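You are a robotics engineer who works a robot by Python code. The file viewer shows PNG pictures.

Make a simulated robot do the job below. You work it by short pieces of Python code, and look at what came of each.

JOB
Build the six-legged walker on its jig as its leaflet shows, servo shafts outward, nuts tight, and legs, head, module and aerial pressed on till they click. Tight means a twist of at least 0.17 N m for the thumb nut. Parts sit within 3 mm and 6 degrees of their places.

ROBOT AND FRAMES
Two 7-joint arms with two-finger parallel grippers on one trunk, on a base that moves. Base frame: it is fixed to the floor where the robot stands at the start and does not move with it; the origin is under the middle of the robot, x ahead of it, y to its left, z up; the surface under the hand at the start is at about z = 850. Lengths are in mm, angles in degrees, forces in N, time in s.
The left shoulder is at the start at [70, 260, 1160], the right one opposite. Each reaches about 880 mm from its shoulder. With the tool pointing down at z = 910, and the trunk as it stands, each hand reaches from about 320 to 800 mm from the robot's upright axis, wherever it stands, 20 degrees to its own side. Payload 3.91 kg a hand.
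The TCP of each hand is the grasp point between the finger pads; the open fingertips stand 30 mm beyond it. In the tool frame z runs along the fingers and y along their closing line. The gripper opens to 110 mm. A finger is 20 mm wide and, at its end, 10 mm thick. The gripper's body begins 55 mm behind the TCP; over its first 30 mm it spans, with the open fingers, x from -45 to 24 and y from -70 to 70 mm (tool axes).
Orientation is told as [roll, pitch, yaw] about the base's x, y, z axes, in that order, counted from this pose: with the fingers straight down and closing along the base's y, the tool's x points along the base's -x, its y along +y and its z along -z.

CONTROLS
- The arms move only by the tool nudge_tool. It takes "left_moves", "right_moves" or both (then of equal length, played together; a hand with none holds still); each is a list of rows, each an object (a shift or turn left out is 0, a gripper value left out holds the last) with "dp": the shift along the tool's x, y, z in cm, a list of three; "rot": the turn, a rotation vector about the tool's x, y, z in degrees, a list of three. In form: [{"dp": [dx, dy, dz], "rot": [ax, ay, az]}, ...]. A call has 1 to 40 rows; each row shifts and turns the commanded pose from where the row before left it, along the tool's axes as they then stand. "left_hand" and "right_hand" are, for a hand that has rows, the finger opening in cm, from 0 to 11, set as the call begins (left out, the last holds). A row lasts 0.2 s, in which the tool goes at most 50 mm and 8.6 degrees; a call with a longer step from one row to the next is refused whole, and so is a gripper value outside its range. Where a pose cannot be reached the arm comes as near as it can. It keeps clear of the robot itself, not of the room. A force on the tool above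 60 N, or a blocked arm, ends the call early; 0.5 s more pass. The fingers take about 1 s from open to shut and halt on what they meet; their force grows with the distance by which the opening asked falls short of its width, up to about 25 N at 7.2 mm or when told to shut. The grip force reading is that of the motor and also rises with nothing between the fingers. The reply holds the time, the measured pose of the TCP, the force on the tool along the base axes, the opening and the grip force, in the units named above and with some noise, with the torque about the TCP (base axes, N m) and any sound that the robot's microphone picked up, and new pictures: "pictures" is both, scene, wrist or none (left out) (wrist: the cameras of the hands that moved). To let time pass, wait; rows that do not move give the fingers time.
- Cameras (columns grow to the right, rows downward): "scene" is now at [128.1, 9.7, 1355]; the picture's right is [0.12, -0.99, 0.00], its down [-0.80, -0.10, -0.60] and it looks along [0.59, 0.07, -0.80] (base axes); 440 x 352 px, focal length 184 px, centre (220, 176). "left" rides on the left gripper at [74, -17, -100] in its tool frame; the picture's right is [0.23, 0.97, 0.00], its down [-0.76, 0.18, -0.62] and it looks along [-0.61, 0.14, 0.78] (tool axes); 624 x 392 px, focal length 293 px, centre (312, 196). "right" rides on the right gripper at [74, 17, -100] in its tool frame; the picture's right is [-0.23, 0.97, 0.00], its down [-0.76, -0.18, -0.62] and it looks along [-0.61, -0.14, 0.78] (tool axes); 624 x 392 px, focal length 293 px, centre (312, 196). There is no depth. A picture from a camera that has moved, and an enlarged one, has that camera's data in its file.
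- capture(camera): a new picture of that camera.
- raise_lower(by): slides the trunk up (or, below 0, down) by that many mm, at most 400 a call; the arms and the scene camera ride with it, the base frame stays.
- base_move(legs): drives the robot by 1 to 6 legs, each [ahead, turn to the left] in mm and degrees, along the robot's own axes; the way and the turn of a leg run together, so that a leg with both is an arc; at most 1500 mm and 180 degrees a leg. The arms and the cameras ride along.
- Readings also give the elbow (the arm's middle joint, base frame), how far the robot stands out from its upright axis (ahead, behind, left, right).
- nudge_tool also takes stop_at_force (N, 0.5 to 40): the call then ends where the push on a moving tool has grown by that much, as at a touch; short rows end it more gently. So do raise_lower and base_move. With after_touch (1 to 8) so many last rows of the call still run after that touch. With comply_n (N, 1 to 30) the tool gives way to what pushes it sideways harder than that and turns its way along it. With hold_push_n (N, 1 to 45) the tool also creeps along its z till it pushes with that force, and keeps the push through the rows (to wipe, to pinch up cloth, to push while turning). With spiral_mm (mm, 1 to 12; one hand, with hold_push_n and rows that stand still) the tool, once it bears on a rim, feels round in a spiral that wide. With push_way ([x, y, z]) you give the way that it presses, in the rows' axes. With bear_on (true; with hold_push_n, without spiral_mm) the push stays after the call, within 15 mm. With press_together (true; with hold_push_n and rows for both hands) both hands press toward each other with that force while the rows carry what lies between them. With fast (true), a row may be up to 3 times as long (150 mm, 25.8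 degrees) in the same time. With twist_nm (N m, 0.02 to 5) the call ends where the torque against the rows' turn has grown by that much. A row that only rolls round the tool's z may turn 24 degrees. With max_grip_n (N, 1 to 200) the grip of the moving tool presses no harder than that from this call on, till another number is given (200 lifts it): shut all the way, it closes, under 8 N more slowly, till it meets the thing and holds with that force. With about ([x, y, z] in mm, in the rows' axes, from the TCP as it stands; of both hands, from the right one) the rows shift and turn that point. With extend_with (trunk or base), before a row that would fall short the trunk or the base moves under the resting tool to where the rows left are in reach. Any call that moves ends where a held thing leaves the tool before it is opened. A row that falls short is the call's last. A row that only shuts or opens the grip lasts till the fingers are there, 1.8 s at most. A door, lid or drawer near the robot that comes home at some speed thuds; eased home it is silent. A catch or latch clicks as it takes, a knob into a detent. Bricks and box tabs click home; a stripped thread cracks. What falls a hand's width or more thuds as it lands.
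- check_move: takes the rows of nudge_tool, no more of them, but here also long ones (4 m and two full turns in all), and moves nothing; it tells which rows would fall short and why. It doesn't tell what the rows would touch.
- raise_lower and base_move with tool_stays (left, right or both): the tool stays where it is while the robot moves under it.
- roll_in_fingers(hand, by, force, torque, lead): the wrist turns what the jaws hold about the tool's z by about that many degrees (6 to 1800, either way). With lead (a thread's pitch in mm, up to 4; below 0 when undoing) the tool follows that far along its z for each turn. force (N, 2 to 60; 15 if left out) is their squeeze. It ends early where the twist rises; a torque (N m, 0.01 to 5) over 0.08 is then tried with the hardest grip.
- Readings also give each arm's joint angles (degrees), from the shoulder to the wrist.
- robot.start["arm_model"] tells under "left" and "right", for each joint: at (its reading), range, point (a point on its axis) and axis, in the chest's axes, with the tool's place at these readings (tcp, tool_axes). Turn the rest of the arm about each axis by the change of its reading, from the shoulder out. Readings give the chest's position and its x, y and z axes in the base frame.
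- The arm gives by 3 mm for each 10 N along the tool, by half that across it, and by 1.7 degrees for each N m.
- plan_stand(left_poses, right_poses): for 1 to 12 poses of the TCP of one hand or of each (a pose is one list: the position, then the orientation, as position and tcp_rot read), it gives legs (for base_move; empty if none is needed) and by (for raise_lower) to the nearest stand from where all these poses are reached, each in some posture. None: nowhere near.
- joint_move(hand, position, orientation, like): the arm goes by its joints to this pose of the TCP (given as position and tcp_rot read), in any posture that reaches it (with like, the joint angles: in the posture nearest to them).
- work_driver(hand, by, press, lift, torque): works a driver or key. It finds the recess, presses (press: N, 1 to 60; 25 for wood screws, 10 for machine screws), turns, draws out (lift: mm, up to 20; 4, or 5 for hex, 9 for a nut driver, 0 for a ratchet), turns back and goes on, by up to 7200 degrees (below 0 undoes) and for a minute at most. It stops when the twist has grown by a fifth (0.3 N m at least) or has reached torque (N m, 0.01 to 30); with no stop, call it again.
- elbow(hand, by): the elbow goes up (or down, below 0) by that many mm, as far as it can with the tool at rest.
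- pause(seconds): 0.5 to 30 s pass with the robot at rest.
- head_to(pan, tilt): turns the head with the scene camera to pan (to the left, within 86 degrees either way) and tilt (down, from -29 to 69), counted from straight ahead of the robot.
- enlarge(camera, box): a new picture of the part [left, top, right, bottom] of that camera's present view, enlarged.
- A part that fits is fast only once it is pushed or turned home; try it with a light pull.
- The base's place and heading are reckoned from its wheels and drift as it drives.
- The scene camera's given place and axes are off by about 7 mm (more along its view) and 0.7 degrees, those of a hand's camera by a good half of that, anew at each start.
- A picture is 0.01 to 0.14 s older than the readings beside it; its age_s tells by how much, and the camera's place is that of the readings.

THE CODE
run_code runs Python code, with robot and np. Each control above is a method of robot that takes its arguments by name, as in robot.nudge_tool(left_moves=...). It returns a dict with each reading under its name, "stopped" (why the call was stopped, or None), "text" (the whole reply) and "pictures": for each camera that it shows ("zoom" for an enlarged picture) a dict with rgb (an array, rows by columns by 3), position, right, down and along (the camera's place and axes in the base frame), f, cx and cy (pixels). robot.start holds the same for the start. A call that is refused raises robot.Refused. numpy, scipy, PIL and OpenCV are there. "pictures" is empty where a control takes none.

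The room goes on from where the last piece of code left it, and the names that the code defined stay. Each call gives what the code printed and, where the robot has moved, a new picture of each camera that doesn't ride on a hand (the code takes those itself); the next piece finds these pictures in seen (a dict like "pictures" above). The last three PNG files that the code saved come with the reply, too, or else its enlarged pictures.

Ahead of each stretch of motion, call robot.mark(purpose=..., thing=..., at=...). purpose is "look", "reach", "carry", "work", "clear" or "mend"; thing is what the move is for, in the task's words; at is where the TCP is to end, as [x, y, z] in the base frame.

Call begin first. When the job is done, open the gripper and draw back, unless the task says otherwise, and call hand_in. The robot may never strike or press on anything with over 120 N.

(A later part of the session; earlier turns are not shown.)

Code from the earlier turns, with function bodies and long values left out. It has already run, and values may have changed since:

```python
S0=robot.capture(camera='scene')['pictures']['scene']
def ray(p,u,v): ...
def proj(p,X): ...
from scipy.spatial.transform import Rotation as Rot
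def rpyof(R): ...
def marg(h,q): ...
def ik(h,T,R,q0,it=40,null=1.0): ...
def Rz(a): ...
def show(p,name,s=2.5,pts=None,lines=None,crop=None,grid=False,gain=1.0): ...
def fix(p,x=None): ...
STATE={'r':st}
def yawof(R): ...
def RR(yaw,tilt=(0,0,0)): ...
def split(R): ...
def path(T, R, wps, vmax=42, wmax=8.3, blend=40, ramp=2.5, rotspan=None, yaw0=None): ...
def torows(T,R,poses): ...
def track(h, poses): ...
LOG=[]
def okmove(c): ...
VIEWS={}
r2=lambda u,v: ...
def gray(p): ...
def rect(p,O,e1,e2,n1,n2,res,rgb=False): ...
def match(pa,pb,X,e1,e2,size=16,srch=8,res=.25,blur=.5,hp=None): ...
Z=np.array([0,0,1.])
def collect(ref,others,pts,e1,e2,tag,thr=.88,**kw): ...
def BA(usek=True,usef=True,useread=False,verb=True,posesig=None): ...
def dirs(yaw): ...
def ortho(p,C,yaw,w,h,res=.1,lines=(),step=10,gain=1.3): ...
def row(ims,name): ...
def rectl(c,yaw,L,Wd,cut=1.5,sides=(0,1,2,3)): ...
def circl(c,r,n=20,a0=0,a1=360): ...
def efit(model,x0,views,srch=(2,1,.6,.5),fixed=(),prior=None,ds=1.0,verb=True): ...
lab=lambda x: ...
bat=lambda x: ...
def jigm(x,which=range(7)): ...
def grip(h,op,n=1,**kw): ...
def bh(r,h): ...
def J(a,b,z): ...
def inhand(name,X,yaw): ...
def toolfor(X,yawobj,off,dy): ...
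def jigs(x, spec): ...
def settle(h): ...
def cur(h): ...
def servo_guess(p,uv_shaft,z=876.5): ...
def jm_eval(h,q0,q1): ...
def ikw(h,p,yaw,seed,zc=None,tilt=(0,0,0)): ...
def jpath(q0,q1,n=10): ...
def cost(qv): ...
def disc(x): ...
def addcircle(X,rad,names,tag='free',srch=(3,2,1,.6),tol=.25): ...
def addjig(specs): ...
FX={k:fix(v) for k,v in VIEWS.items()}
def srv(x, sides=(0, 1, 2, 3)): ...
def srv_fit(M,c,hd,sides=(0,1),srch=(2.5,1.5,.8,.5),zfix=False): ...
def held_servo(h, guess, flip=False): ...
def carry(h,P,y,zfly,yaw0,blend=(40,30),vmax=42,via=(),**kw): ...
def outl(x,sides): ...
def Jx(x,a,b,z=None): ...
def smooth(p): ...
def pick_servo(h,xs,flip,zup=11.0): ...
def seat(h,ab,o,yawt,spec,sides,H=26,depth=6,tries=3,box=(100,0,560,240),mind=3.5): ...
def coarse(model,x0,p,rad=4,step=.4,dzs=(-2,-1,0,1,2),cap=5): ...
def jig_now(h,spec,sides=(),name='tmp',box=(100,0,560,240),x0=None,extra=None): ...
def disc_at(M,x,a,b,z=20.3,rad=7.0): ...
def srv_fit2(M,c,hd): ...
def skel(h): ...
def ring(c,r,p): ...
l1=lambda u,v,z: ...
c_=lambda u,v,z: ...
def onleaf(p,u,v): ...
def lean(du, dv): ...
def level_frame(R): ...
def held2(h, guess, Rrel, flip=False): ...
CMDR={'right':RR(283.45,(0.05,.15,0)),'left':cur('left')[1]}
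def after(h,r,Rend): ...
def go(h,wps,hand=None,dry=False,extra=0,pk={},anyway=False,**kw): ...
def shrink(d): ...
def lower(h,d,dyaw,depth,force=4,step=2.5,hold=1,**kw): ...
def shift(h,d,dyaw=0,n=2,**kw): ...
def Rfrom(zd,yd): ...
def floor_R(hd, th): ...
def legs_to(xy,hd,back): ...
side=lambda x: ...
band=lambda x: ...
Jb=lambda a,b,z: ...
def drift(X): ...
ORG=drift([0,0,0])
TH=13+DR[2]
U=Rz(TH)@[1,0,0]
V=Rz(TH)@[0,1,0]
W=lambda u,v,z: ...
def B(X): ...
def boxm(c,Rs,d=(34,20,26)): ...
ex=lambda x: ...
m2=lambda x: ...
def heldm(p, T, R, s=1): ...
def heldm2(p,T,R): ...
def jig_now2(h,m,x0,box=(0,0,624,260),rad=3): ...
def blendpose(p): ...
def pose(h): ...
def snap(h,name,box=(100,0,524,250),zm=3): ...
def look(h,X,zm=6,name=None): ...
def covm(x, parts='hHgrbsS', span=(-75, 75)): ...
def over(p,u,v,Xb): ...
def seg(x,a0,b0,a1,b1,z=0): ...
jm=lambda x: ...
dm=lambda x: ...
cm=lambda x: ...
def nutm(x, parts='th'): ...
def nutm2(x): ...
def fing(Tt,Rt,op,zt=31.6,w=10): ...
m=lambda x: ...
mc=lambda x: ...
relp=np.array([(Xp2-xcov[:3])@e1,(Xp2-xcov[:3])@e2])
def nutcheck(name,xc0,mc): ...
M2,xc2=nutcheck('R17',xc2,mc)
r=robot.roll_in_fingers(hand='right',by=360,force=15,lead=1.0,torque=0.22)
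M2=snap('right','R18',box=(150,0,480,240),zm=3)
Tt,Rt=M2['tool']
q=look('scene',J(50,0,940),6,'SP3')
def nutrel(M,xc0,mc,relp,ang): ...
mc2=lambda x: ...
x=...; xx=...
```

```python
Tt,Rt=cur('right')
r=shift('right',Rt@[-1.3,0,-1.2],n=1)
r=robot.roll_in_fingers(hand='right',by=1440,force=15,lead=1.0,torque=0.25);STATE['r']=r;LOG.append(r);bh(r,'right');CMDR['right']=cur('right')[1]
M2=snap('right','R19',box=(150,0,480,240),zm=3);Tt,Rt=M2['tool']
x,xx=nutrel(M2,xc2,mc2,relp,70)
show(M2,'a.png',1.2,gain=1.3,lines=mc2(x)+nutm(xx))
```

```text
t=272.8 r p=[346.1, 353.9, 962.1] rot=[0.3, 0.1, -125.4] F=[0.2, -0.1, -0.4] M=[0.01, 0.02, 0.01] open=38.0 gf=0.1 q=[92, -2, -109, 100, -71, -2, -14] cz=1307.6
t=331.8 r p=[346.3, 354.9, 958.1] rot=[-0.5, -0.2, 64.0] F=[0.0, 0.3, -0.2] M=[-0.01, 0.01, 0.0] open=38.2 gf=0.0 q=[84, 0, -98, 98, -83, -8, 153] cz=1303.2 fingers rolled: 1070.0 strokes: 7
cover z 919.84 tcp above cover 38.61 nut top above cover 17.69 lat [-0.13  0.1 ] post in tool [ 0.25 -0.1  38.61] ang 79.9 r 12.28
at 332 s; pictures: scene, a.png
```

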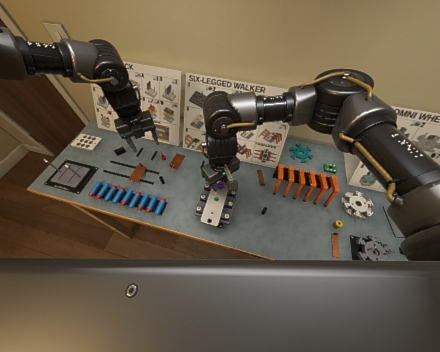

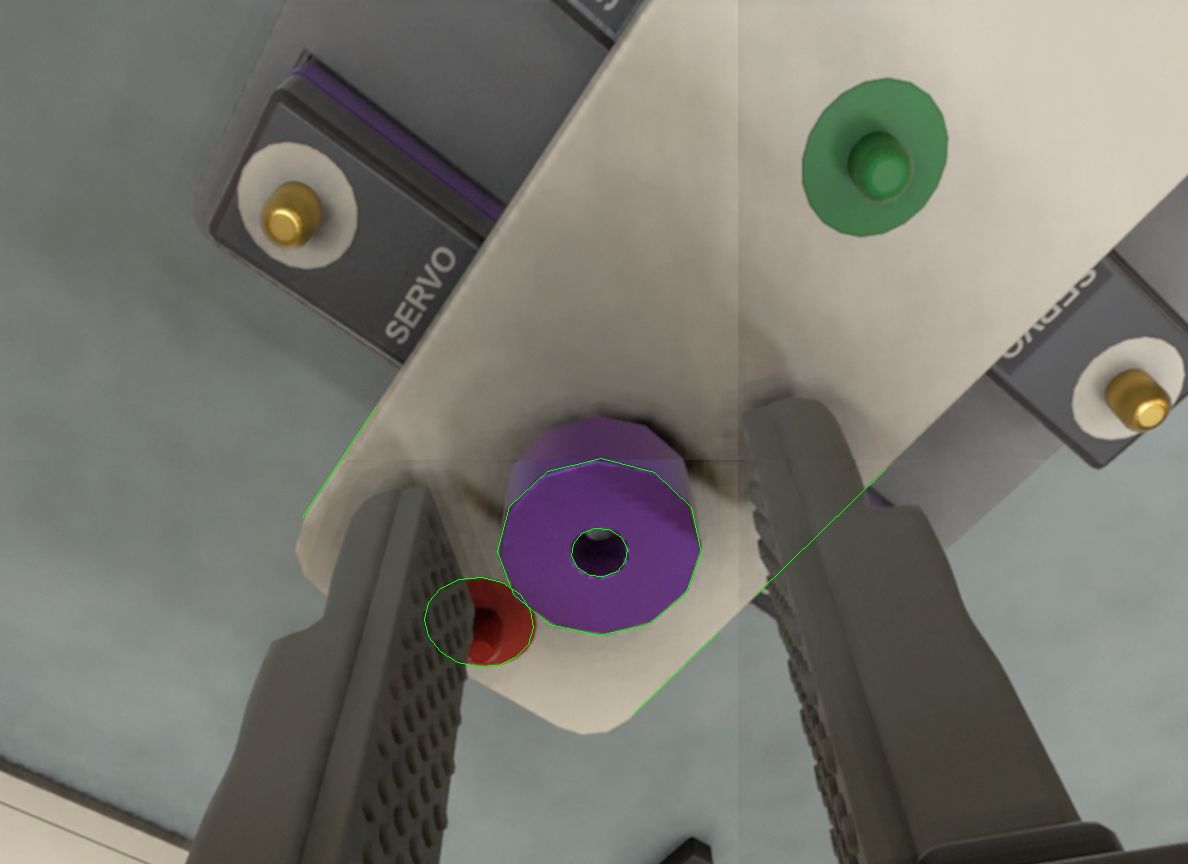

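```python
print(r['text']);print(r['stopped']);print([k for k in r.keys()])
mc3=lambda x:covm(x,'gsS',span=(-5,45))
x,xx=nutrel(M2,xc2,mc3,relp,80)
q=look('scene',J(50,0,930),6,'SP4');show(q,'c.png',4,gain=1.3,crop=(120,70,320,270))
```

```text
time_s: 331.8
left_position: [336.0, 662.7, 999.9]
left_tcp_rot: [-0.1, -0.2, -125.1]
left_ft_force: [0.4, -0.5, 0.0]
left_mean force: [0.11, 0.03, -0.08]
left_moment: [0.04, -0.01, 0.0]
left_opening: 70.3
left_grasp_force: 0.2
left_joint angles: [103.3, 28.9, -124.7, 89.3, -62.0, 12.1, -4.1]
left_elbow: [125.0, 709.9, 1365.6]
right_position: [346.3, 354.9, 958.1]
right_tcp_rot: [-0.5, -0.2, 64.0]
right_ft_force: [0.0, 0.3, -0.2]
right_mean force: [0.04, -0.21, 0.23]
right_moment: [-0.01, 0.01, 0.0]
right_opening: 38.2
right_grasp_force: 0.0
right_joint angles: [83.6, -0.5, -97.9, 97.7, -83.4, -7.8, 153.0]
right_elbow: [470.5, 161.4, 1257.4]
trunk travel left (down, up): [-818.0, 122.0]
robot x, y, heading: [-28.7, 144.2, 28.9]
stands out: [655.0, 284.0, 504.0, 323.0]
chest position: [-29.9, 144.2, 1303.2]
chest axes: [[0.8764, 0.4816, -0.0002], [-0.4816, 0.8764, -0.0001], [0.0001, 0.0002, 1.0]]
head pan, tilt: [0.0, 58.0]
fingers rolled: 1070.0
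strokes: 7
None
['stopped', 'text', 'time_s', 'left_position', 'left_tcp_rot', 'left_ft_force', 'left_mean force', 'left_moment', 'left_opening', 'left_grasp_force', 'left_joint angles', 'left_elbow', 'right_position', 'right_tcp_rot', 'right_ft_force', 'right_mean force', 'right_moment', 'right_opening', 'right_grasp_force', 'right_joint angles', 'right_elbow', 'trunk travel left (down, up)', 'robot x, y, heading', 'stands out', 'chest position', 'chest axes', 'head pan, tilt', 'fingers rolled', 'strokes', 'pictures']
cover z 919.12 tcp above cover 39.33 nut top above cover 18.17 lat [-0.35  0.28] post in tool [ 0.2  -0.38 39.34] ang 83.5 r 12.24
at 332 s; pictures: c.png
```

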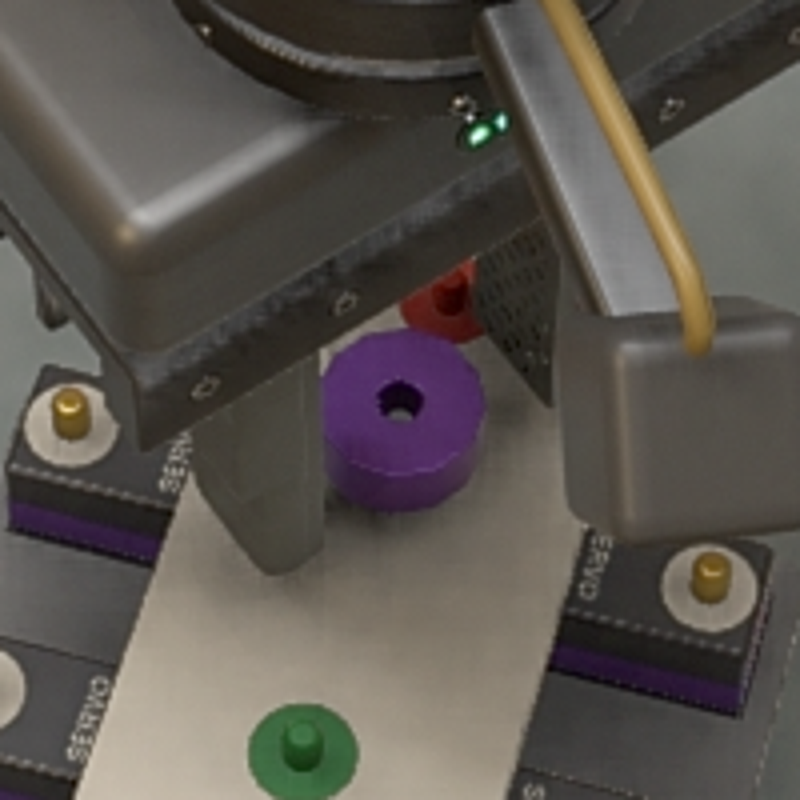

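```python
r=shift('right',[0,0,2.5],n=1)
r=robot.roll_in_fingers(hand='right',by=360,force=15,lead=1.0,torque=0.25);STATE['r']=r;LOG.append(r);bh(r,'right');print(r['stopped']);CMDR['right']=cur('right')[1]
M2=snap('right','R20',box=(150,0,480,240),zm=3);Tt,Rt=M2['tool']
x,xx=nutrel(M2,xc2,mc3 if abs(yawof(Rt)-64)<60 else mc2,relp,80)
show(M2,'a.png',1.2,gain=1.3,lines=mc2(x)+nutm(xx))
```

```text
t=332.5 r p=[344.8, 354.5, 962.5] rot=[-0.6, -0.1, 64.0] F=[-1.3, -0.9, -0.2] M=[0.03, -0.01, 0.0] open=38.2 gf=0.1 q=[84, -1, -99, 98, -82, -8, 153] cz=1311.0
t=362.3 r p=[345.6, 354.5, 961.0] rot=[0.2, 0.3, 160.5] F=[0.3, -0.4, -0.1] M=[0.02, 0.0, 0.0] open=38.5 gf=0.2 q=[85, -1, -101, 98, -81, -6, 57] cz=1310.9 fingers rolled: 121.0 strokes: 4 stopped: the twist at the wrist rose to the torque asked for
the twist at the wrist rose to the torque asked for
cover z 918.47 tcp above cover 42.48 nut top above cover 17.90 lat [-0.61 -0.99] post in tool [-0.86 -2.13 42.47] ang 91.8 r 12.35
at 362 s; pictures: scene, a.png
```

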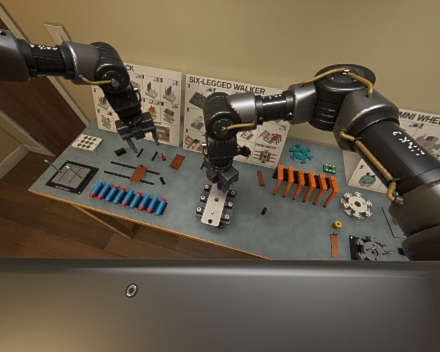

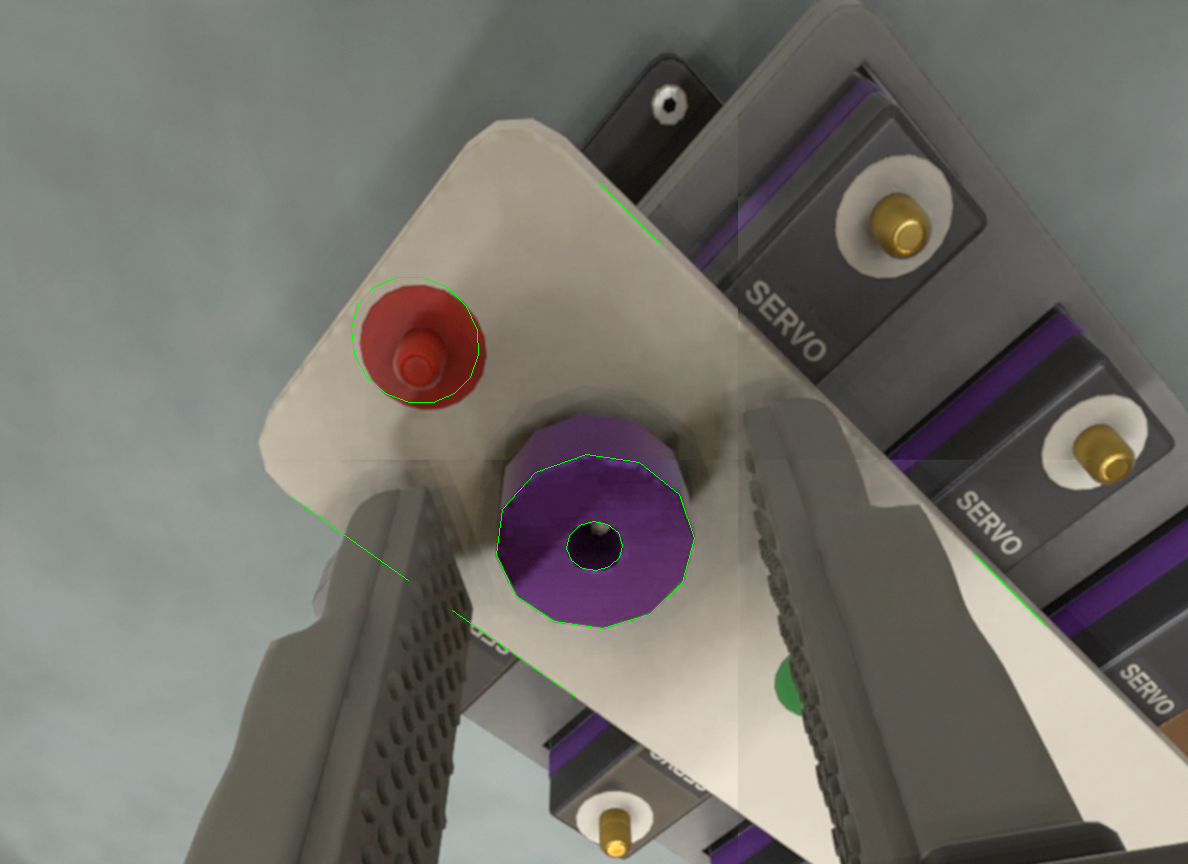

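```python
print(robot.start['arm_model']['right'])
N2=W(395,-704,865)
for tl in (0,10,20):
    R=RR(TH+90+180,lean(0,tl));print(tl,robot.plan_stand(right_poses=[list(N2+[0,0,22])+list(rpyof(R))])['text'][:300])
```

```text
{'at': [130.6, 11.72, -86.1, 113.24, -83.65, 41.14, -164.69], 'range': [[-66.0, 170.0], [-23.0, 147.0], [-147.0, 147.0], [2.0, 144.0], [-84.0, 84.0], [-115.0, 115.0], [-172.0, 172.0]], 'point': [[69.8, -188.0, 0.1], [69.8, -260.3, 0.0], [154.2, -283.4, 72.4], [354.5, -306.9, 246.9], [332.3, -73.8, 248.1], [381.5, -60.3, 189.8], [381.5, -60.3, 134.8]], 'axis': [[0.0, -1.0, -0.0001], [0.6509, 0.0001, -0.7591], [0.7433, -0.2032, 0.6373], [-0.6599, -0.0668, 0.7484], [0.7262, 0.1987, 0.6581], [-0.2644, 0.9644, 0.0007], [0.0, 0.0007, -1.0]], 'slides': [False, False, False, False, False, False, False], 'tcp': [381.5, -60.2, -0.2], 'tool_axes': [[-1.0, -0.0003, 0.0], [-0.0003, 1.0, 0.0007], [0.0, 0.0007, -1.0]]}
0 legs: [[0.0, -90.0], [150.0, 0.0], [0.0, 90.0]]
by: -100.0
10 legs: [[0.0, -90.0], [150.0, 0.0], [0.0, 90.0]]
by: 0.0
20 legs: [[0.0, -90.0], [75.0, 0.0], [0.0, 90.0]]
by: -100.0
at 362 s; pictures: scene
```

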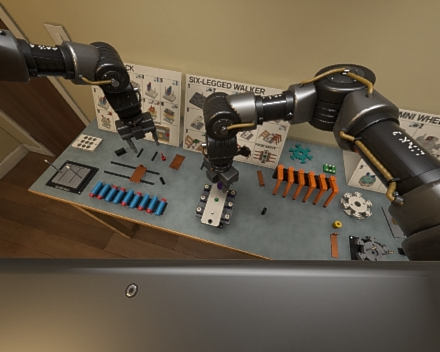

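```python
def ikb(h,p,R,base,zc,seeds):
    # base: bench u,v,heading
    c=W(base[0],base[1],zc);C=Rz(TH+base[2]);best=None
    for sd in seeds:
        q,e,P=ik(h,C.T@(np.array(p,float)-c),C.T@R,sd,60,2)
        sc=e*10-min(marg(h,q).min(),25)
        if best is None or sc<best[0]:best=(sc,q,e,P)
    return best[1:]
rr=STATE['r'];b0=B(np.r_[rr['robot x, y, heading'][:2],0]);b0[2]=rr['robot x, y, heading'][2]-TH;print(b0)
seeds=[[90,40,-120,60,-60,0,0],[60,80,-100,40,-60,0,-90]]
for zc in (1310,1250,1200):
  for ang in (90,110):
    for tl in (10,20,30):
        d=np.array([np.cos(np.radians(ang)),np.sin(np.radians(ang))])*tl
        R=RR(TH+ang+180,lean(*d));q,e,P=ikb('right',N2-R@[0,0,23],R,b0,zc,seeds)
        print(zc,ang,tl,q.round(),round(e,1),marg('right',q).min().round())
```

```text
[  4.23 143.21  15.08]
1310 90 10 [  58.   80. -139.   34.  -17.   40. -170.] 0.0 2.0
1310 90 20 [  72.   85. -139.   48.  -30.   17. -172.] 26.3 0.0
1310 90 30 [  64.   88. -125.   57.  -34.   -3. -172.] 28.8 0.0
1310 110 10 [  65.   82. -147.   38.   -4.   39. -172.] 53.6 0.0
1310 110 20 [  47.   90. -112.   52.  -22.   15. -172.] 94.6 0.0
1310 110 30 [ -64.   98.  -24.   64.   -3.   -1. -172.] 21.9 0.0
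1250 90 10 [  93.   85. -147.   36.  -44.   34. -172.] 85.1 0.0
1250 90 20 [ -51.  105.  -40.   60.   -8.   21. -157.] 0.0 15.0
1250 90 30 [ -48.  107.  -38.   69.  -16.    5. -158.] 0.0 14.0
1250 110 10 [  79.   89. -129.   37.  -46.   30. -172.] 166.2 0.0
1250 110 20 [ -55.  107.  -50.   62.   14.   17. -164.] 0.0 8.0
1250 110 30 [ -54.  109.  -51.   72.   10.   -0. -165.] 0.0 7.0
1200 90 10 [ 107.   87. -144.   29.  -64.   24. -172.] 148.4 0.0
1200 90 20 [ -43.  112.  -56.   65.    1.   23. -151.] 0.0 21.0
1200 90 30 [ -42.  114.  -52.   74.   -9.    8. -152.] 0.0 20.0
1200 110 10 [ -50.  107.  -61.   52.   26.   36. -156.] 0.0 16.0
1200 110 20 [ -49.  113.  -64.   66.   22.   17. -159.] 0.0 13.0
1200 110 30 [ -49.  116.  -63.   76.   17.    1. -161.] 0.0 11.0
at 362 s; pictures: none, as the robot has not moved
```

```python
print(list(VIEWS.keys()))
c=[k for k,v in globals().items() if isinstance(v,dict) and 'rgb' in v and 'along' in v]
for k in c:
    v=globals()[k]
    try:
        uv=proj(v,N2);H_,W_=np.asarray(v['rgb']).shape[:2]
        if 0<uv[0]<W_ and 0<uv[1]<H_ and (N2-np.array(v['position']))@np.array(v['along'])>0: print(k,uv,np.array(v['position']),v['f'])
    except Exception as e: pass
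T0,R0=cur('right')
def n2pose(ang,tl,up=0,side=0):
    d=np.array([np.cos(np.radians(ang)),np.sin(np.radians(ang))])*tl;t=lean(*d);R=RR(TH+ang+180,t)
    return N2-R@[0,0,23]+[0,0,up]+V*side,TH+ang+180,t
for ang in (70,80,90):
    for tl in (15,25):
        a=n2pose(ang,tl,90,40);b=n2pose(ang,tl)
        wps=[(T0+[0,0,50],165),(W(400,-150,1030),200),a,b]
        poses=path(T0,CMDR['right'],wps,yaw0=160,vmax=48)
        c=robot.check_move(right_moves=torows(T0,CMDR['right'],poses));print(ang,tl,len(poses),track('right',poses),c['text'][:400])
```

```text
['R1', 'L1', 'SC', 'R2', 'R3', 'R4', 'R5', 'R6', 'R7', 'R8', 'L2', 'L2z', 'L3z', 'L4', 'SCfloor', 'L5', 'L5z', 'L6', 'tmp', 'R9z', 'R9', 'R10z', 'R11', 'R11z', 'R12', 'R12z', 'SJ', 'R13', 'L7', 'L8', 'L9', 'L10', 'L11', 'SJ2', 'N1z', 'n1c', 'R14', 'SL1', 'SL2', 'n1d', 'n1e', 'R15', 'P1z', 'SP1', 'n1f', 'redz', 'R16', 'SP2', 'R17', 'R18', 'SP3', 'R19', 'SP4', 'R20']
S0 [416.46 179.39] [ 128.1    9.7 1355. ] 184.1
RB [200.75 259.27] [ 309.9  -42.5 1258.5] 1143.0
Rr0 [ 51.45 216.22] [ 309.9  -42.5 1258.5] 293.1
Traceback (most recent call last):
  File "code132", line 18, in <module>
    c=robot.check_move(right_moves=torows(T0,CMDR['right'],poses));print(ang,tl,len(poses),track('right',poses),c['text'][:400])
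Refused: the rows must be a list of 1 to 40 entries
at 362 s; pictures: none, as the robot has not moved
```

```python
for k,nm,s_ in (('RB','a.png',1),('Rr0','b.png',2)):
    v=dict(globals()[k]);show(v,nm,s_,gain=1.3)
v=dict(S0);show(v,'c.png',8,crop=(330,110,440,240),gain=1.3)
for ang in (70,80,90):
    for tl in (15,25):
        a=n2pose(ang,tl,90,40);b=n2pose(ang,tl)
        wps=[(T0+[0,0,50],165),(W(400,-150,1030),200),a,b]
        poses=path(T0,CMDR['right'],wps,yaw0=160,vmax=50,wmax=8.5,ramp=1.5)
        if len(poses)>40: poses=poses[::2]+[poses[-1]]
        c=robot.check_move(right_moves=torows(T0,CMDR['right'],poses));print(ang,tl,len(poses),track('right',poses),c['text'][:400])
```

```text
70 15 22 ik err 583.6 end [  39.   68. -139.    6.   11.   68. -172.] minmarg [52. 18.  8.  0.  0. 47.  0.] right hand would fall short: row 14, 15, 16, 17, 18, 19, 20, 21, 22 (row 14: joint 3, 4 at its end (1 is at the shoulder); short by 37.0 mm and 3.0 degrees; another posture of the arm reaches the last pose; with extend_with the robot looks for a place from which the rows are in reach)
70 25 22 ik err 544.5 end [  60.   66. -147.   16.   -1.   65. -172.] minmarg [50. 18.  0.  0.  0. 50.  0.] right hand would fall short: row 14, 15, 16, 17, 18, 19, 20, 21, 22 (row 14: joint 3, 4 at its end (1 is at the shoulder); short by 36.0 mm and 3.0 degrees; another posture of the arm reaches the last pose; with extend_with the robot looks for a place from which the rows are in reach)
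80 15 22 ik err 581.8 end [ 39.  73. -94.  16. -49.  29.   5.] minmarg [52. 18. 16.  0.  0. 86.  0.] right hand would fall short: row 14, 15, 16, 17, 18, 19, 20, 21, 22 (row 14: joint 3, 4 at its end (1 is at the shoulder); short by 37.0 mm and 3.0 degrees; another posture of the arm reaches the last pose; with extend_with the robot looks for a place from which the rows are in reach)
80 25 22 ik err 576.5 end [  70.   77. -143.   37.  -37.   27. -172.] minmarg [50. 18.  4.  0.  0. 88.  0.] right hand would fall short: row 14, 15, 16, 17, 18, 19, 20, 21, 22 (row 14: joint 3, 4 at its end (1 is at the shoulder); short by 37.0 mm and 3.0 degrees; another posture of the arm reaches the last pose; with extend_with the robot looks for a place from which the rows are in reach)
90 15 22 ik err 596.5 end [ 19.  72.  13.   2. -52. -34. -69.] minmarg [52. 18. 16.  0.  0. 81.  0.] right hand would fall short: row 14, 15, 16, 17, 18, 19, 20, 21, 22 (row 14: joint 3, 4 at its end (1 is at the shoulder); short by 37.0 mm and 3.0 degrees; another posture of the arm reaches the last pose; with extend_with the robot looks for a place from which the rows are in reach)
90 25 22 ik err 595.9 end [ 17.  90. -77.  57. -29.   4. -24.] minmarg [51. 18. 16.  0.  0. 93.  0.] right hand would fall short: row 14, 15, 16, 17, 18, 19, 20, 21, 22 (row 14: joint 3, 4 at its end (1 is at the shoulder); short by 37.0 mm and 3.0 degrees; another posture of the arm reaches the last pose; with extend_with the robot looks for a place from which the rows are in reach)
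at 362 s; pictures: scene, a.png, b.png, c.png
```

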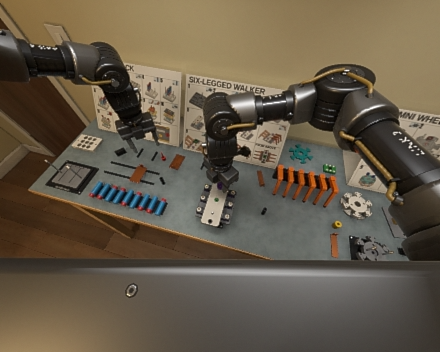

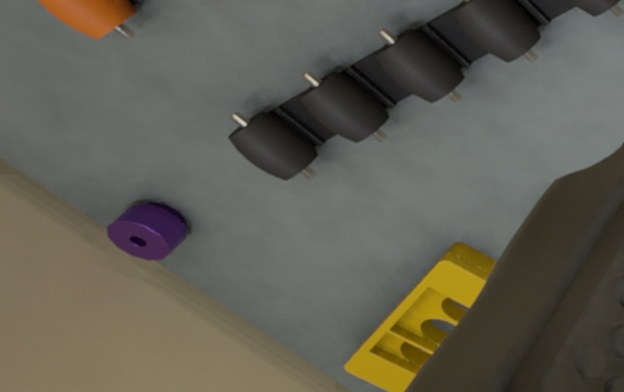

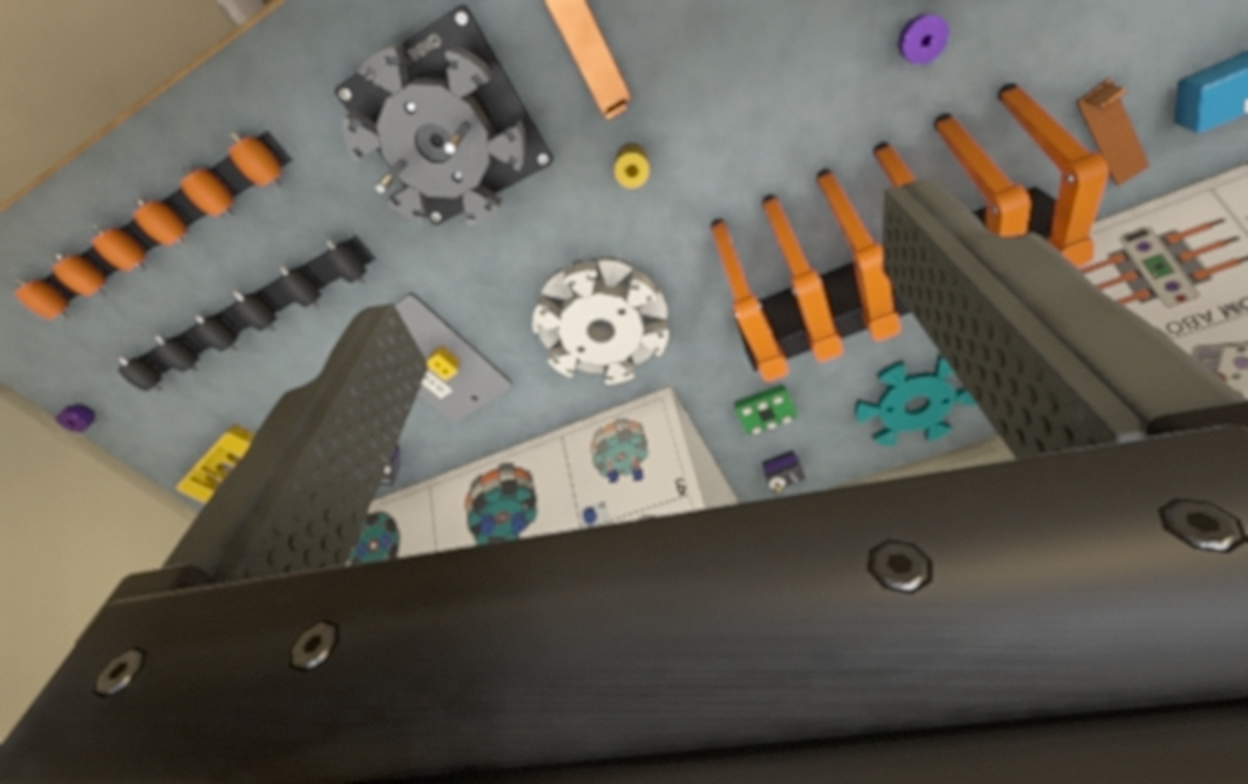

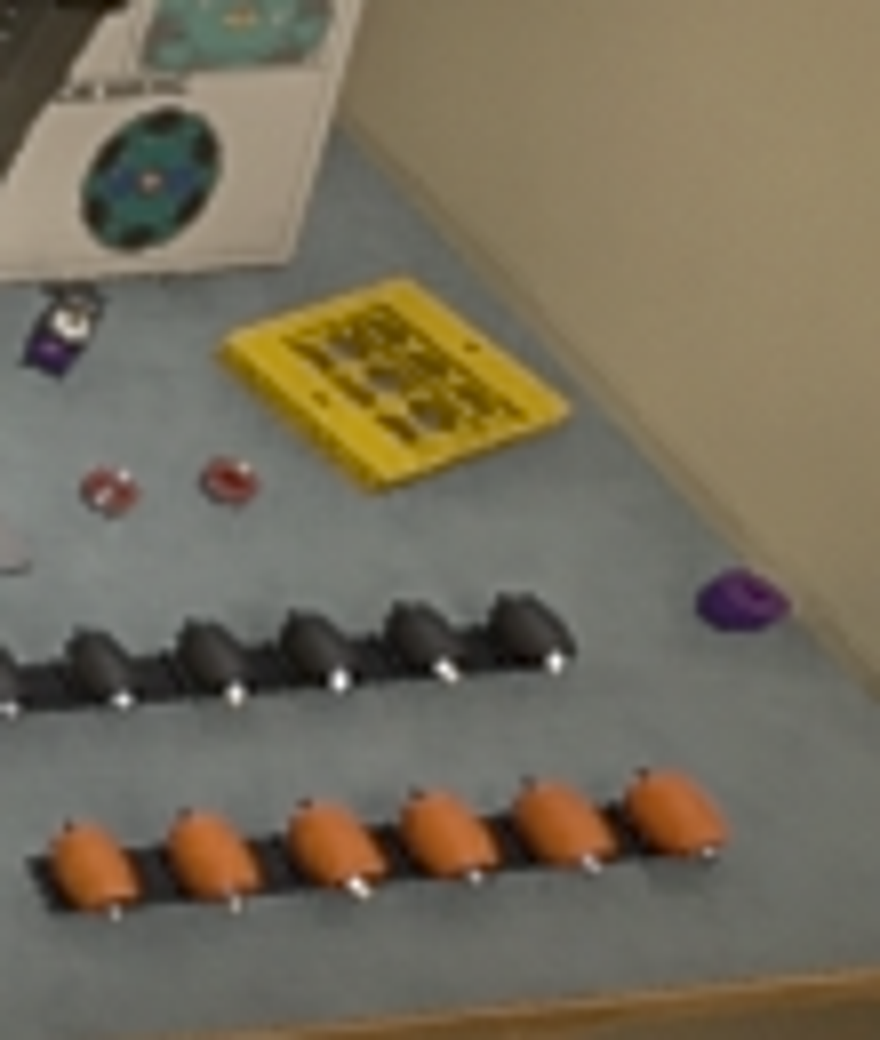

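```python
def chk(h,wps,T0=None,R0=None,**pk):
    if T0 is None:T0=cur(h)[0];R0=CMDR[h]
    poses=path(T0,R0,wps,**pk);n=len(poses)
    ps=poses if n<=40 else poses[::2]+[poses[-1]]
    c=robot.check_move(**{h+'_moves':torows(T0,R0,ps)});print(n,track(h,poses),c['text'][:330]);return poses
for ang in (70,80,90):
    for tl in (15,25):
        a=n2pose(ang,tl,80,40);b=n2pose(ang,tl)
        wps=[(T0+[0,0,45],165),(W(500,50,1005),185),(W(510,-330,1005),225),a,b]
        print(ang,tl,end=' ');chk('right',wps,yaw0=160,vmax=50,wmax=8.5,ramp=1.5,blend=[25,120,120,30])
```

```text
70 15 42 ik err 587.5 end [  60.   72. -147.   23.    1.   58. -172.] minmarg [45. 18.  0. 21.  1. 57.  0.] right hand would fall short: row 15, 16, 17, 18, 19, 20, 21, 22 (row 15: joint 3, 7 at its end (1 is at the shoulder); short by 69.0 mm and 7.0 degrees; another posture of the arm reaches the last pose; with extend_with the robot looks for a place from which the rows are in reach)
70 25 42 ik err 563.3 end [  78.   72. -147.   35.  -22.   42. -172.] minmarg [45. 18.  0. 22.  0. 73.  0.] right hand would fall short: row 15, 16, 17, 18, 19, 20, 21, 22 (row 15: joint 7 at its end (1 is at the shoulder); short by 67.0 mm and 7.0 degrees; another posture of the arm reaches the last pose; with extend_with the robot looks for a place from which the rows are in reach)
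80 15 42 ik err 627.1 end [ 39.  73. -92.  13. -51.  29.   2.] minmarg [45. 18.  4. 11.  1. 86.  0.] right hand would fall short: row 15, 16, 17, 18, 19, 20, 21, 22 (row 15: joint 3, 7 at its end (1 is at the shoulder); short by 69.0 mm and 7.0 degrees; another posture of the arm reaches the last pose; with extend_with the robot looks for a place from which the rows are in reach)
80 25 42 ik err 588.5 end [  52.   83. -106.   44.  -45.    7. -172.] minmarg [46. 18.  4. 22.  0. 99.  0.] right hand would fall short: row 15, 16, 17, 18, 19, 20, 21, 22 (row 15: joint 7 at its end (1 is at the shoulder); short by 67.0 mm and 7.0 degrees; another posture of the arm reaches the last pose; with extend_with the robot looks for a place from which the rows are in reach)
90 15 42 ik err 712.3 end [ -30.   73.   72.   37.   33.  115. -133.] minmarg [ 0. 18.  4. 22.  1.  0.  0.] right hand would fall short: row 15, 16, 17, 18, 19, 20, 21, 22 (row 15: joint 3, 7 at its end (1 is at the shoulder); short by 70.0 mm and 7.0 degrees; another posture of the arm reaches the last pose; with extend_with the robot looks for a place from which the rows are in reach)
90 25 42 ik err 581.3 end [ -66.  107.  -25.   31.   40.   44. -172.] minmarg [ 0. 18.  5. 22.  1. 71.  0.] right hand would fall short: row 15, 16, 17, 18, 19, 20, 21, 22 (row 15: joint 7 at its end (1 is at the shoulder); short by 82.0 mm and 8.0 degrees; another posture of the arm reaches the last pose; with extend_with the robot looks for a place from which the rows are in reach)
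at 362 s; pictures: scene
```

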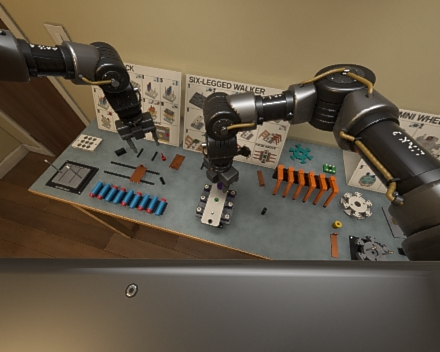

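```python
def n2pose(ang,tl,back=0,up=0,side=0,N=None):
    N=N2 if N is None else N
    d=np.array([np.cos(np.radians(ang)),np.sin(np.radians(ang))])*tl;t=lean(*d);R=RR(TH+ang,t)
    return N-R@[0,0,26+back]+[0,0,up]+V*side,TH+ang,t
for ang in (95,110):
    a=n2pose(ang,33,55,30);b=n2pose(ang,33)
    wps=[(T0+[0,0,45],160),(W(490,50,1005),150),(W(500,-330,1005),130,lean(0,12)),a,b]
    print(ang,end=' ');poses=chk('right',wps,yaw0=160,vmax=50,wmax=8.5,ramp=1.5,blend=[25,120,120,30])
    r_=STATE['r'];C=np.array(r_['chest axes']).T;c=np.array(r_['chest position']);q_=np.array(r_['right_joint angles'])
    for i,(t,Rm) in enumerate(poses):
        q_,e,P=ik('right',C.T@(t-c),C.T@Rm,q_,10,1)
        if i%4==0 or i==len(poses)-1: print(B(t).round(),q_.round(),'elbow',B(C@P[3]+c).round(),'wrist',B(C@P[5]+c).round())
```

```text
95 41 ik err 3.7 end [  54.   90. -114.   62.  -30.   -9. -165.] minmarg [55. 18. 15. 19.  0. 89.  0.] right hand would fall short: row 18, 19, 20 (row 18: joint 3, 5 at its end (1 is at the shoulder); short by 91.0 mm and 7.0 degrees; another posture of the arm reaches the last pose; with extend_with the robot looks for a place from which the rows are in reach)
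[419. 258. 962.] [  91.   -3. -110.   99.  -71.   -2.   56.] elbow [ 489.   54. 1308.] wrist [ 418.  261. 1152.]
[419. 258. 971.] [  99.   -5. -118.  101.  -61.    3.   27.] elbow [ 481.   66. 1352.] wrist [ 417.  260. 1161.]
[419. 258. 980.] [ 101.   -5. -119.  102.  -59.    4.   -5.] elbow [ 479.   67. 1367.] wrist [ 417.  259. 1170.]
[419. 258. 990.] [ 102.   -5. -119.  103.  -58.    5.  -37.] elbow [ 478.   64. 1376.] wrist [ 417.  258. 1180.]
[420. 253. 999.] [ 104.   -4. -119.  105.  -58.    6.  -70.] elbow [ 479.   58. 1386.] wrist [ 419.  252. 1189.]
[ 444.  183. 1006.] [ 105.    7. -121.  113.  -57.    3.  -95.] elbow [ 499.  -12. 1395.] wrist [ 444.  181. 1196.]
[ 489.   -7. 1005.] [ 107.   36. -126.  123.  -62.   -2. -106.] elbow [ 492. -202. 1387.] wrist [ 489.   -1. 1195.]
[ 497. -201. 1005.] [ 112.   63. -131.  121.  -74.   -5. -124.] elbow [ 401. -358. 1363.] wrist [ 496. -176. 1193.]
[ 477. -394.  996.] [ 114.   87. -128.  106.  -84.  -16. -147.] elbow [ 282. -440. 1312.] wrist [ 474. -342. 1179.]
[ 418. -579.  973.] [  86.  101. -108.   88.  -67.  -26. -169.] elbow [ 191. -465. 1304.] wrist [ 410. -491. 1142.]
[ 394. -690.  887.] [  54.   90. -114.   62.  -30.   -9. -165.] elbow [ 252. -450. 1283.] wrist [ 383. -587. 1047.]
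110 41 ik err 24.2 end [  10.   93.  -81.   66.  -14.   -7. -172.] minmarg [55. 18. 15. 20.  0. 89.  0.] right hand would fall short: row 17, 18, 19 (row 17: joint 3, 5 at its end (1 is at the shoulder); short by 5.0 mm and 0.0 degrees; another posture of the arm reaches the last pose; with extend_with the robot looks for a place from which the rows are in reach)
[419. 258. 962.] [  91.   -3. -110.   99.  -71.   -2.   56.] elbow [ 489.   54. 1308.] wrist [ 418.  261. 1152.]
[419. 258. 971.] [  99.   -5. -118.  101.  -61.    3.   27.] elbow [ 481.   66. 1352.] wrist [ 417.  260. 1161.]
[419. 258. 980.] [ 101.   -5. -119.  102.  -59.    4.   -5.] elbow [ 479.   67. 1367.] wrist [ 417.  259. 1170.]
[419. 258. 990.] [ 102.   -5. -119.  103.  -58.    5.  -37.] elbow [ 478.   64. 1377.] wrist [ 417.  258. 1180.]
[420. 253. 999.] [ 104.   -4. -119.  105.  -58.    6.  -70.] elbow [ 479.   58. 1386.] wrist [ 419.  252. 1189.]
[ 445.  180. 1006.] [ 105.    7. -121.  113.  -57.    3.  -95.] elbow [ 500.  -14. 1395.] wrist [ 445.  179. 1196.]
[ 489.  -10. 1005.] [ 107.   36. -126.  123.  -62.   -2. -106.] elbow [ 491. -205. 1387.] wrist [ 489.   -4. 1195.]
[ 497. -205. 1005.] [ 112.   64. -131.  121.  -74.   -6. -124.] elbow [ 398. -360. 1362.] wrist [ 496. -179. 1193.]
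[ 474. -398.  996.] [ 113.   89. -125.  108.  -84.  -18. -151.] elbow [ 269. -445. 1306.] wrist [ 465. -346. 1179.]
[ 409. -581.  973.] [  64.  105.  -97.   94.  -51.  -22. -172.] elbow [ 171. -466. 1338.] wrist [ 381. -498. 1142.]
[ 390. -691.  887.] [  10.   93.  -81.   66.  -14.   -7. -172.] elbow [ 242. -454. 1299.] wrist [ 354. -594. 1047.]
at 362 s; pictures: scene
```

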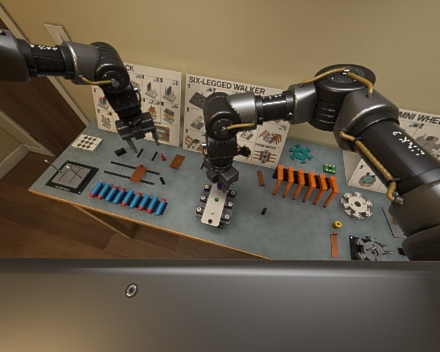

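```python
import types,dis
def gl(f):
    out=set()
    def rec(co):
        for i in dis.get_instructions(co):
            if i.opname=='LOAD_GLOBAL': out.add(i.argval)
        for c_ in co.co_consts:
            if isinstance(c_,types.CodeType): rec(c_)
    rec(f.__code__);return out
use={}
for n_,f_ in list(globals().items()):
    if isinstance(f_,types.FunctionType):
        for g_ in gl(f_):
            if g_ in globals() and not isinstance(globals()[g_],(types.FunctionType,types.ModuleType,type)): use.setdefault(g_,[]).append(n_)
for k_,v_ in use.items(): print(k_,v_[:8])
print(R0)
```

```text
robot ['zoom', 'tiles', 'tryp', 'mosaic', 'crop6', 'go', 'pose', 'grip']
R0 ['Rof', 'rpyof']
AM ['fk', 'axes0']
MD ['fkj', 'marg', 'ik', 'allik']
rng ['allik']
tasks ['evalst']
TH ['B', 'W', 'ikb', 'n2pose']
ORG ['B', 'W']
SC ['sc']
R1 ['r1']
FO ['fres', 'BA']
NOM ['fres', 'toolof', 'fix', 'BA']
CAL ['fix', 'BA']
STATE ['track', 'snap', 'cur_read', 'grip', '_snap', 'ikw', 'skel', 'after']
CMDR ['go', 'lower', 'after', 'shift', 'chk']
VIEWS ['snap', 'r2', 'BA', 'inhand', '_snap', 'look', 'jig_now', 'jig_now2']
FX ['snap', 'collect', '_snap', 'look', 'addcircle', 'addjig']
CAMS ['BA']
TRK ['BA', 'addcircle', 'addjig']
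LOG ['grip', 'after']
xj ['J', 'addjig', 'jig_now']
c0 ['jm_eval', 'cost']
C ['jm_eval']
qL ['cost']
qE ['cost']
JZ ['addjig']
Z ['ring', 'level_frame', 'floor_R']
fl ['l1']
fs ['c_']
k ['onleaf']
V ['lean', 'n2pose']
U ['lean']
DR ['drift']
Am ['drift']
spec ['m2']
N2 ['n2pose']
[[ 0.94 -0.33  0.  ]
 [-0.33 -0.94 -0.01]
 [ 0.01  0.01 -1.  ]]
at 362 s; pictures: none, as the robot has not moved
```

```python
R0=np.diag([-1.,1,-1])
def Rof(rpy,_R=np.diag([-1.,1,-1])): return Rot.from_euler('xyz',rpy,degrees=True).as_matrix()@_R
def rpyof(R,_R=np.diag([-1.,1,-1])): return Rot.from_matrix(R@_R.T).as_euler('xyz',degrees=True)
print(split(CMDR['right']),split(CMDR['left']),U,V,Z,TH,ORG)
def chk(h,wps,Ts=None,Rs=None,verb=0,q0=None,**pk):
    live=Ts is None
    if live:Ts=cur(h)[0];Rs=CMDR[h]
    poses=path(Ts,Rs,wps,**pk);n=len(poses)
    if live:
        ps=poses if n<=40 else poses[::2]+[poses[-1]]
        c=robot.check_move(**{h+'_moves':torows(Ts,Rs,ps)});print(n,track(h,poses),c['text'][:330])
    if verb:
        r_=STATE['r'];C=np.array(r_['chest axes']).T;c=np.array(r_['chest position']);q_=np.array(r_[h+'_joint angles'] if q0 is None else q0)
        for i,(t,Rm) in enumerate(poses):
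            q_,e,P=ik(h,C.T@(t-c),C.T@Rm,q_,10,1)
            if i%verb==0 or i==len(poses)-1: print(B(t).round(),q_.round(),'e%.0f'%e,'elbow',B(C@P[3]+c).round(),'wrist',B(C@P[5]+c).round())
    return poses
T0=cur('right')[0]
def n2pose2(ang,tl,back=0,up=0,side=0,N=None):
    N=N2 if N is None else N
    d=np.array([np.cos(np.radians(ang)),np.sin(np.radians(ang))])*tl;t=lean(*d);R=RR(TH+ang+180,t)
    return N-R@[0,0,23+back]+[0,0,up]+V*side,TH+ang+180,t
for ang in (90,100):
    a=n2pose2(ang,15,60,20,20);b=n2pose2(ang,15)
    wps=[(T0+[0,0,45],163),(W(490,50,1005),195),(W(500,-330,1005),250,lean(0,6)),a,b]
    print(ang,end=' ');poses=chk('right',wps,verb=4,yaw0=160,vmax=50,wmax=8.5,ramp=1.5,blend=[25,120,120,30])
for ang in (95,):
    a=n2pose(ang,33,55,30);b=n2pose(ang,33)
    wps=[(T0+[0,0,45],160),(W(490,50,1005),150),(W(500,-330,1005),130,lean(0,12)),a,b]
    print(ang,end=' ');poses=chk('right',wps,verb=4,yaw0=160,vmax=50,wmax=8.5,ramp=1.5,blend=[25,120,120,30])
```

```text
(np.float64(160.46969799377246), array([-0.39, -0.18, -0.  ])) (np.float64(-125.01999998050448), array([-0.03,  0.02,  0.  ])) [0.97 0.24 0.  ] [-0.24  0.97  0.  ] [0. 0. 1.] 13.82347646610543 [1.41 4.03 0.  ]
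90 23 ik err 70.3 end [  62.   82. -134.   40.  -27.   28. -172.] minmarg [56. 21. 13. 20.  1. 87.  0.] right hand would fall short: row 22, 23 (row 22: joint 1, 7 at its end (1 is at the shoulder); short by 8.0 mm and 0.0 degrees; another posture of the arm reaches the last pose; with extend_with the robot looks for a place from which the rows are in reach)
[419. 258. 977.] [  93.   -2. -108.  100.  -71.   -0.   59.] e0 elbow [ 491.   50. 1320.] wrist [ 418.  259. 1167.]
[ 473.   90. 1005.] [ 105.   22. -122.  119.  -60.   -0.   24.] e0 elbow [ 508. -109. 1388.] wrist [ 473.   91. 1195.]
[ 494. -105. 1005.] [ 109.   52. -128.  124.  -67.   -3.  -30.] e0 elbow [ 448. -298. 1374.] wrist [ 494.  -96. 1195.]
[ 494. -301. 1003.] [ 114.   79. -129.  112.  -79.   -5.  -95.] e0 elbow [ 323. -420. 1332.] wrist [ 494. -282. 1192.]
[ 449. -491.  986.] [ 100.   97. -112.   90.  -80.  -11. -154.] e0 elbow [ 222. -459. 1297.] wrist [ 449. -456. 1173.]
[ 395. -670.  946.] [  21.   95.  -68.   57.  -46.   13. -172.] e64 elbow [ 245. -453. 1317.] wrist [ 395. -621. 1130.]
[ 395. -698.  887.] [  62.   82. -134.   40.  -27.   28. -172.] e22 elbow [ 286. -435. 1258.] wrist [ 395. -649. 1071.]
100 23 ik err 140.8 end [ -66.   99.   -5.   48.   -6.   28. -170.] minmarg [ 0. 21. 18. 20.  1. 87.  0.] right hand would fall short: row 22, 23 (row 22: joint 1, 7 at its end (1 is at the shoulder); short by 3.0 mm and 0.0 degrees; another posture of the arm reaches the last pose; with extend_with the robot looks for a place from which the rows are in reach)
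[419. 258. 977.] [  93.   -2. -108.  100.  -71.   -0.   59.] e0 elbow [ 491.   50. 1320.] wrist [ 418.  259. 1167.]
[ 473.   90. 1005.] [ 105.   22. -122.  119.  -60.   -0.   24.] e0 elbow [ 508. -110. 1388.] wrist [ 473.   91. 1195.]
[ 494. -105. 1005.] [ 109.   52. -128.  124.  -67.   -3.  -31.] e0 elbow [ 448. -299. 1374.] wrist [ 494.  -97. 1195.]
[ 493. -301. 1003.] [ 114.   80. -129.  112.  -79.   -6.  -96.] e0 elbow [ 322. -421. 1331.] wrist [ 493. -282. 1192.]
[ 447. -491.  986.] [  99.   98. -110.   91.  -79.  -12. -159.] e0 elbow [ 214. -461. 1297.] wrist [ 443. -457. 1173.]
[ 392. -670.  947.] [ -23.  102.  -51.   64.  -19.   21. -172.] e24 elbow [ 271. -442. 1353.] wrist [ 384. -622. 1130.]
[ 394. -698.  887.] [ -66.   99.   -5.   48.   -6.   28. -170.] e141 elbow [ 294. -435. 1305.] wrist [ 443. -634. 1118.]
95 23 ik err 4.7 end [  67.   89. -127.   62.  -31.   -9.   -4.] minmarg [ 55.  21.  15.  20.   0.  88. 108.] right hand would fall short: row 16, 17, 18 (row 16: joint 3, 5 at its end (1 is at the shoulder); short by 38.0 mm and 3.0 degrees; another posture of the arm reaches the last pose; with extend_with the robot looks for a place from which the rows are in reach)
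[419. 258. 977.] [  93.   -2. -108.  100.  -72.   -0.   60.] e0 elbow [ 491.   50. 1319.] wrist [ 418.  259. 1167.]
[ 473.   91. 1005.] [ 104.   22. -121.  119.  -62.   -0.   61.] e0 elbow [ 509. -110. 1385.] wrist [ 472.   92. 1195.]
[ 494. -102. 1005.] [ 109.   49. -129.  124.  -68.   -4.   47.] e0 elbow [ 456. -285. 1378.] wrist [ 494.  -86. 1194.]
[ 494. -298. 1003.] [ 115.   75. -132.  114.  -80.   -9.   25.] e0 elbow [ 344. -406. 1342.] wrist [ 493. -260. 1189.]
[ 449. -486.  985.] [ 103.   96. -117.   98.  -82.  -24.    2.] e0 elbow [ 229. -457. 1295.] wrist [ 444. -415. 1161.]
[ 392. -665.  947.] [  85.  101. -119.   74.  -49.  -22.  -15.] e0 elbow [ 190. -465. 1300.] wrist [ 383. -562. 1106.]
[ 394. -690.  887.] [  67.   89. -127.   62.  -31.   -9.   -4.] e0 elbow [ 254. -450. 1282.] wrist [ 385. -587. 1046.]
at 362 s; pictures: scene
```

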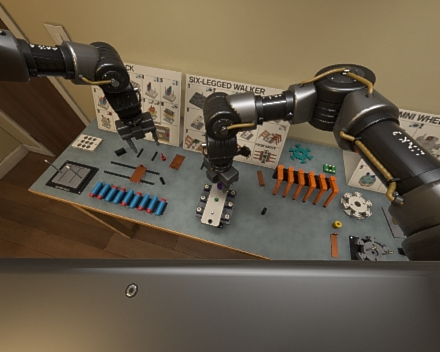

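```python
ang=95
a=n2pose(ang,33,55,30);b=n2pose(ang,33)
for (u_,z_,l_) in ((500,965,(0,12)),(540,975,(0,8)),(530,975,(-10,10)),(530,975,(8,8)),(530,975,(0,20))):
    wps=[(T0+[0,0,40],160),(W(490,50,1000),150),(W(u_,-190,995),140,lean(l_[0]/2,l_[1]/2)),(W(u_-10,-420,z_),125,lean(*l_)),a,b]
    print(u_,z_,l_,end=' ');poses=chk('right',wps,yaw0=160,vmax=50,wmax=8.5,ramp=1.5,blend=[25,120,120,120,30])
```

```text
500 965 (0, 12) 23 ik err 0.0 end [  66.   89. -127.   62.  -31.   -9.   -4.] minmarg [ 61.  21.  18.  21.   7.  90. 108.] every row is in reach
540 975 (0, 8) 23 ik err 0.0 end [  67.   89. -128.   62.  -31.   -9.   -4.] minmarg [ 62.  21.  17.  24.   9.  90. 108.] every row is in reach
530 975 (-10, 10) 23 ik err 0.0 end [  66.   89. -126.   62.  -31.   -9.   -4.] minmarg [ 62.  21.  19.  22.  12.  91. 108.] every row is in reach
530 975 (8, 8) 23 ik err 0.0 end [  68.   89. -129.   62.  -31.   -9.   -4.] minmarg [ 62.  21.  15.  24.   5.  90. 108.] every row is in reach
530 975 (0, 20) 23 ik err 0.0 end [  68.   89. -128.   62.  -31.   -9.   -4.] minmarg [ 61.  21.  15.  23.   6.  87. 108.] every row is in reach
at 362 s; pictures: scene
```

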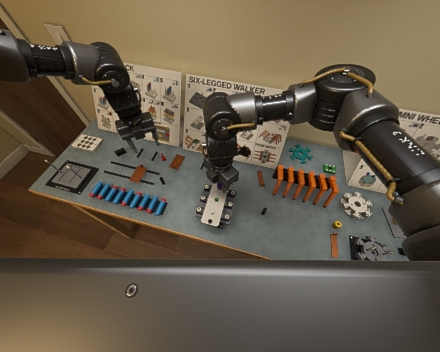

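```python
a=n2pose(95,33,50,25)
wps=[(T0+[0,0,40],160),(W(490,50,1000),150),(W(530,-190,995),140,lean(-5,5)),(W(520,-420,977),125,lean(-10,10)),a]
robot.mark(purpose='reach',thing='second thumb nut',at=b[0].tolist())
r=go('right',wps,hand=42,pk=dict(yaw0=160,vmax=46,blend=[22,120,120,120]));bh(r,'right')
M=snap('right','R21',box=(0,0,624,300),zm=2);show(M,'a.png',1,gain=1.3,lines=circl(N2,12.5))
p=look('right',N2,6,'n2a');show(p,'b.png',2,gain=1.5)
```

```text
t=368.0 r p=[537.9, -547.6, 954.5] rot=[-0.2, 33.0, 108.6] F=[-0.4, -0.9, -0.5] M=[-0.01, -0.04, 0.02] open=42.4 gf=0.1 q=[103, 106, -124, 75, -57, -29, -23] cz=1305.8
at 368 s; pictures: scene, a.png, b.png
```

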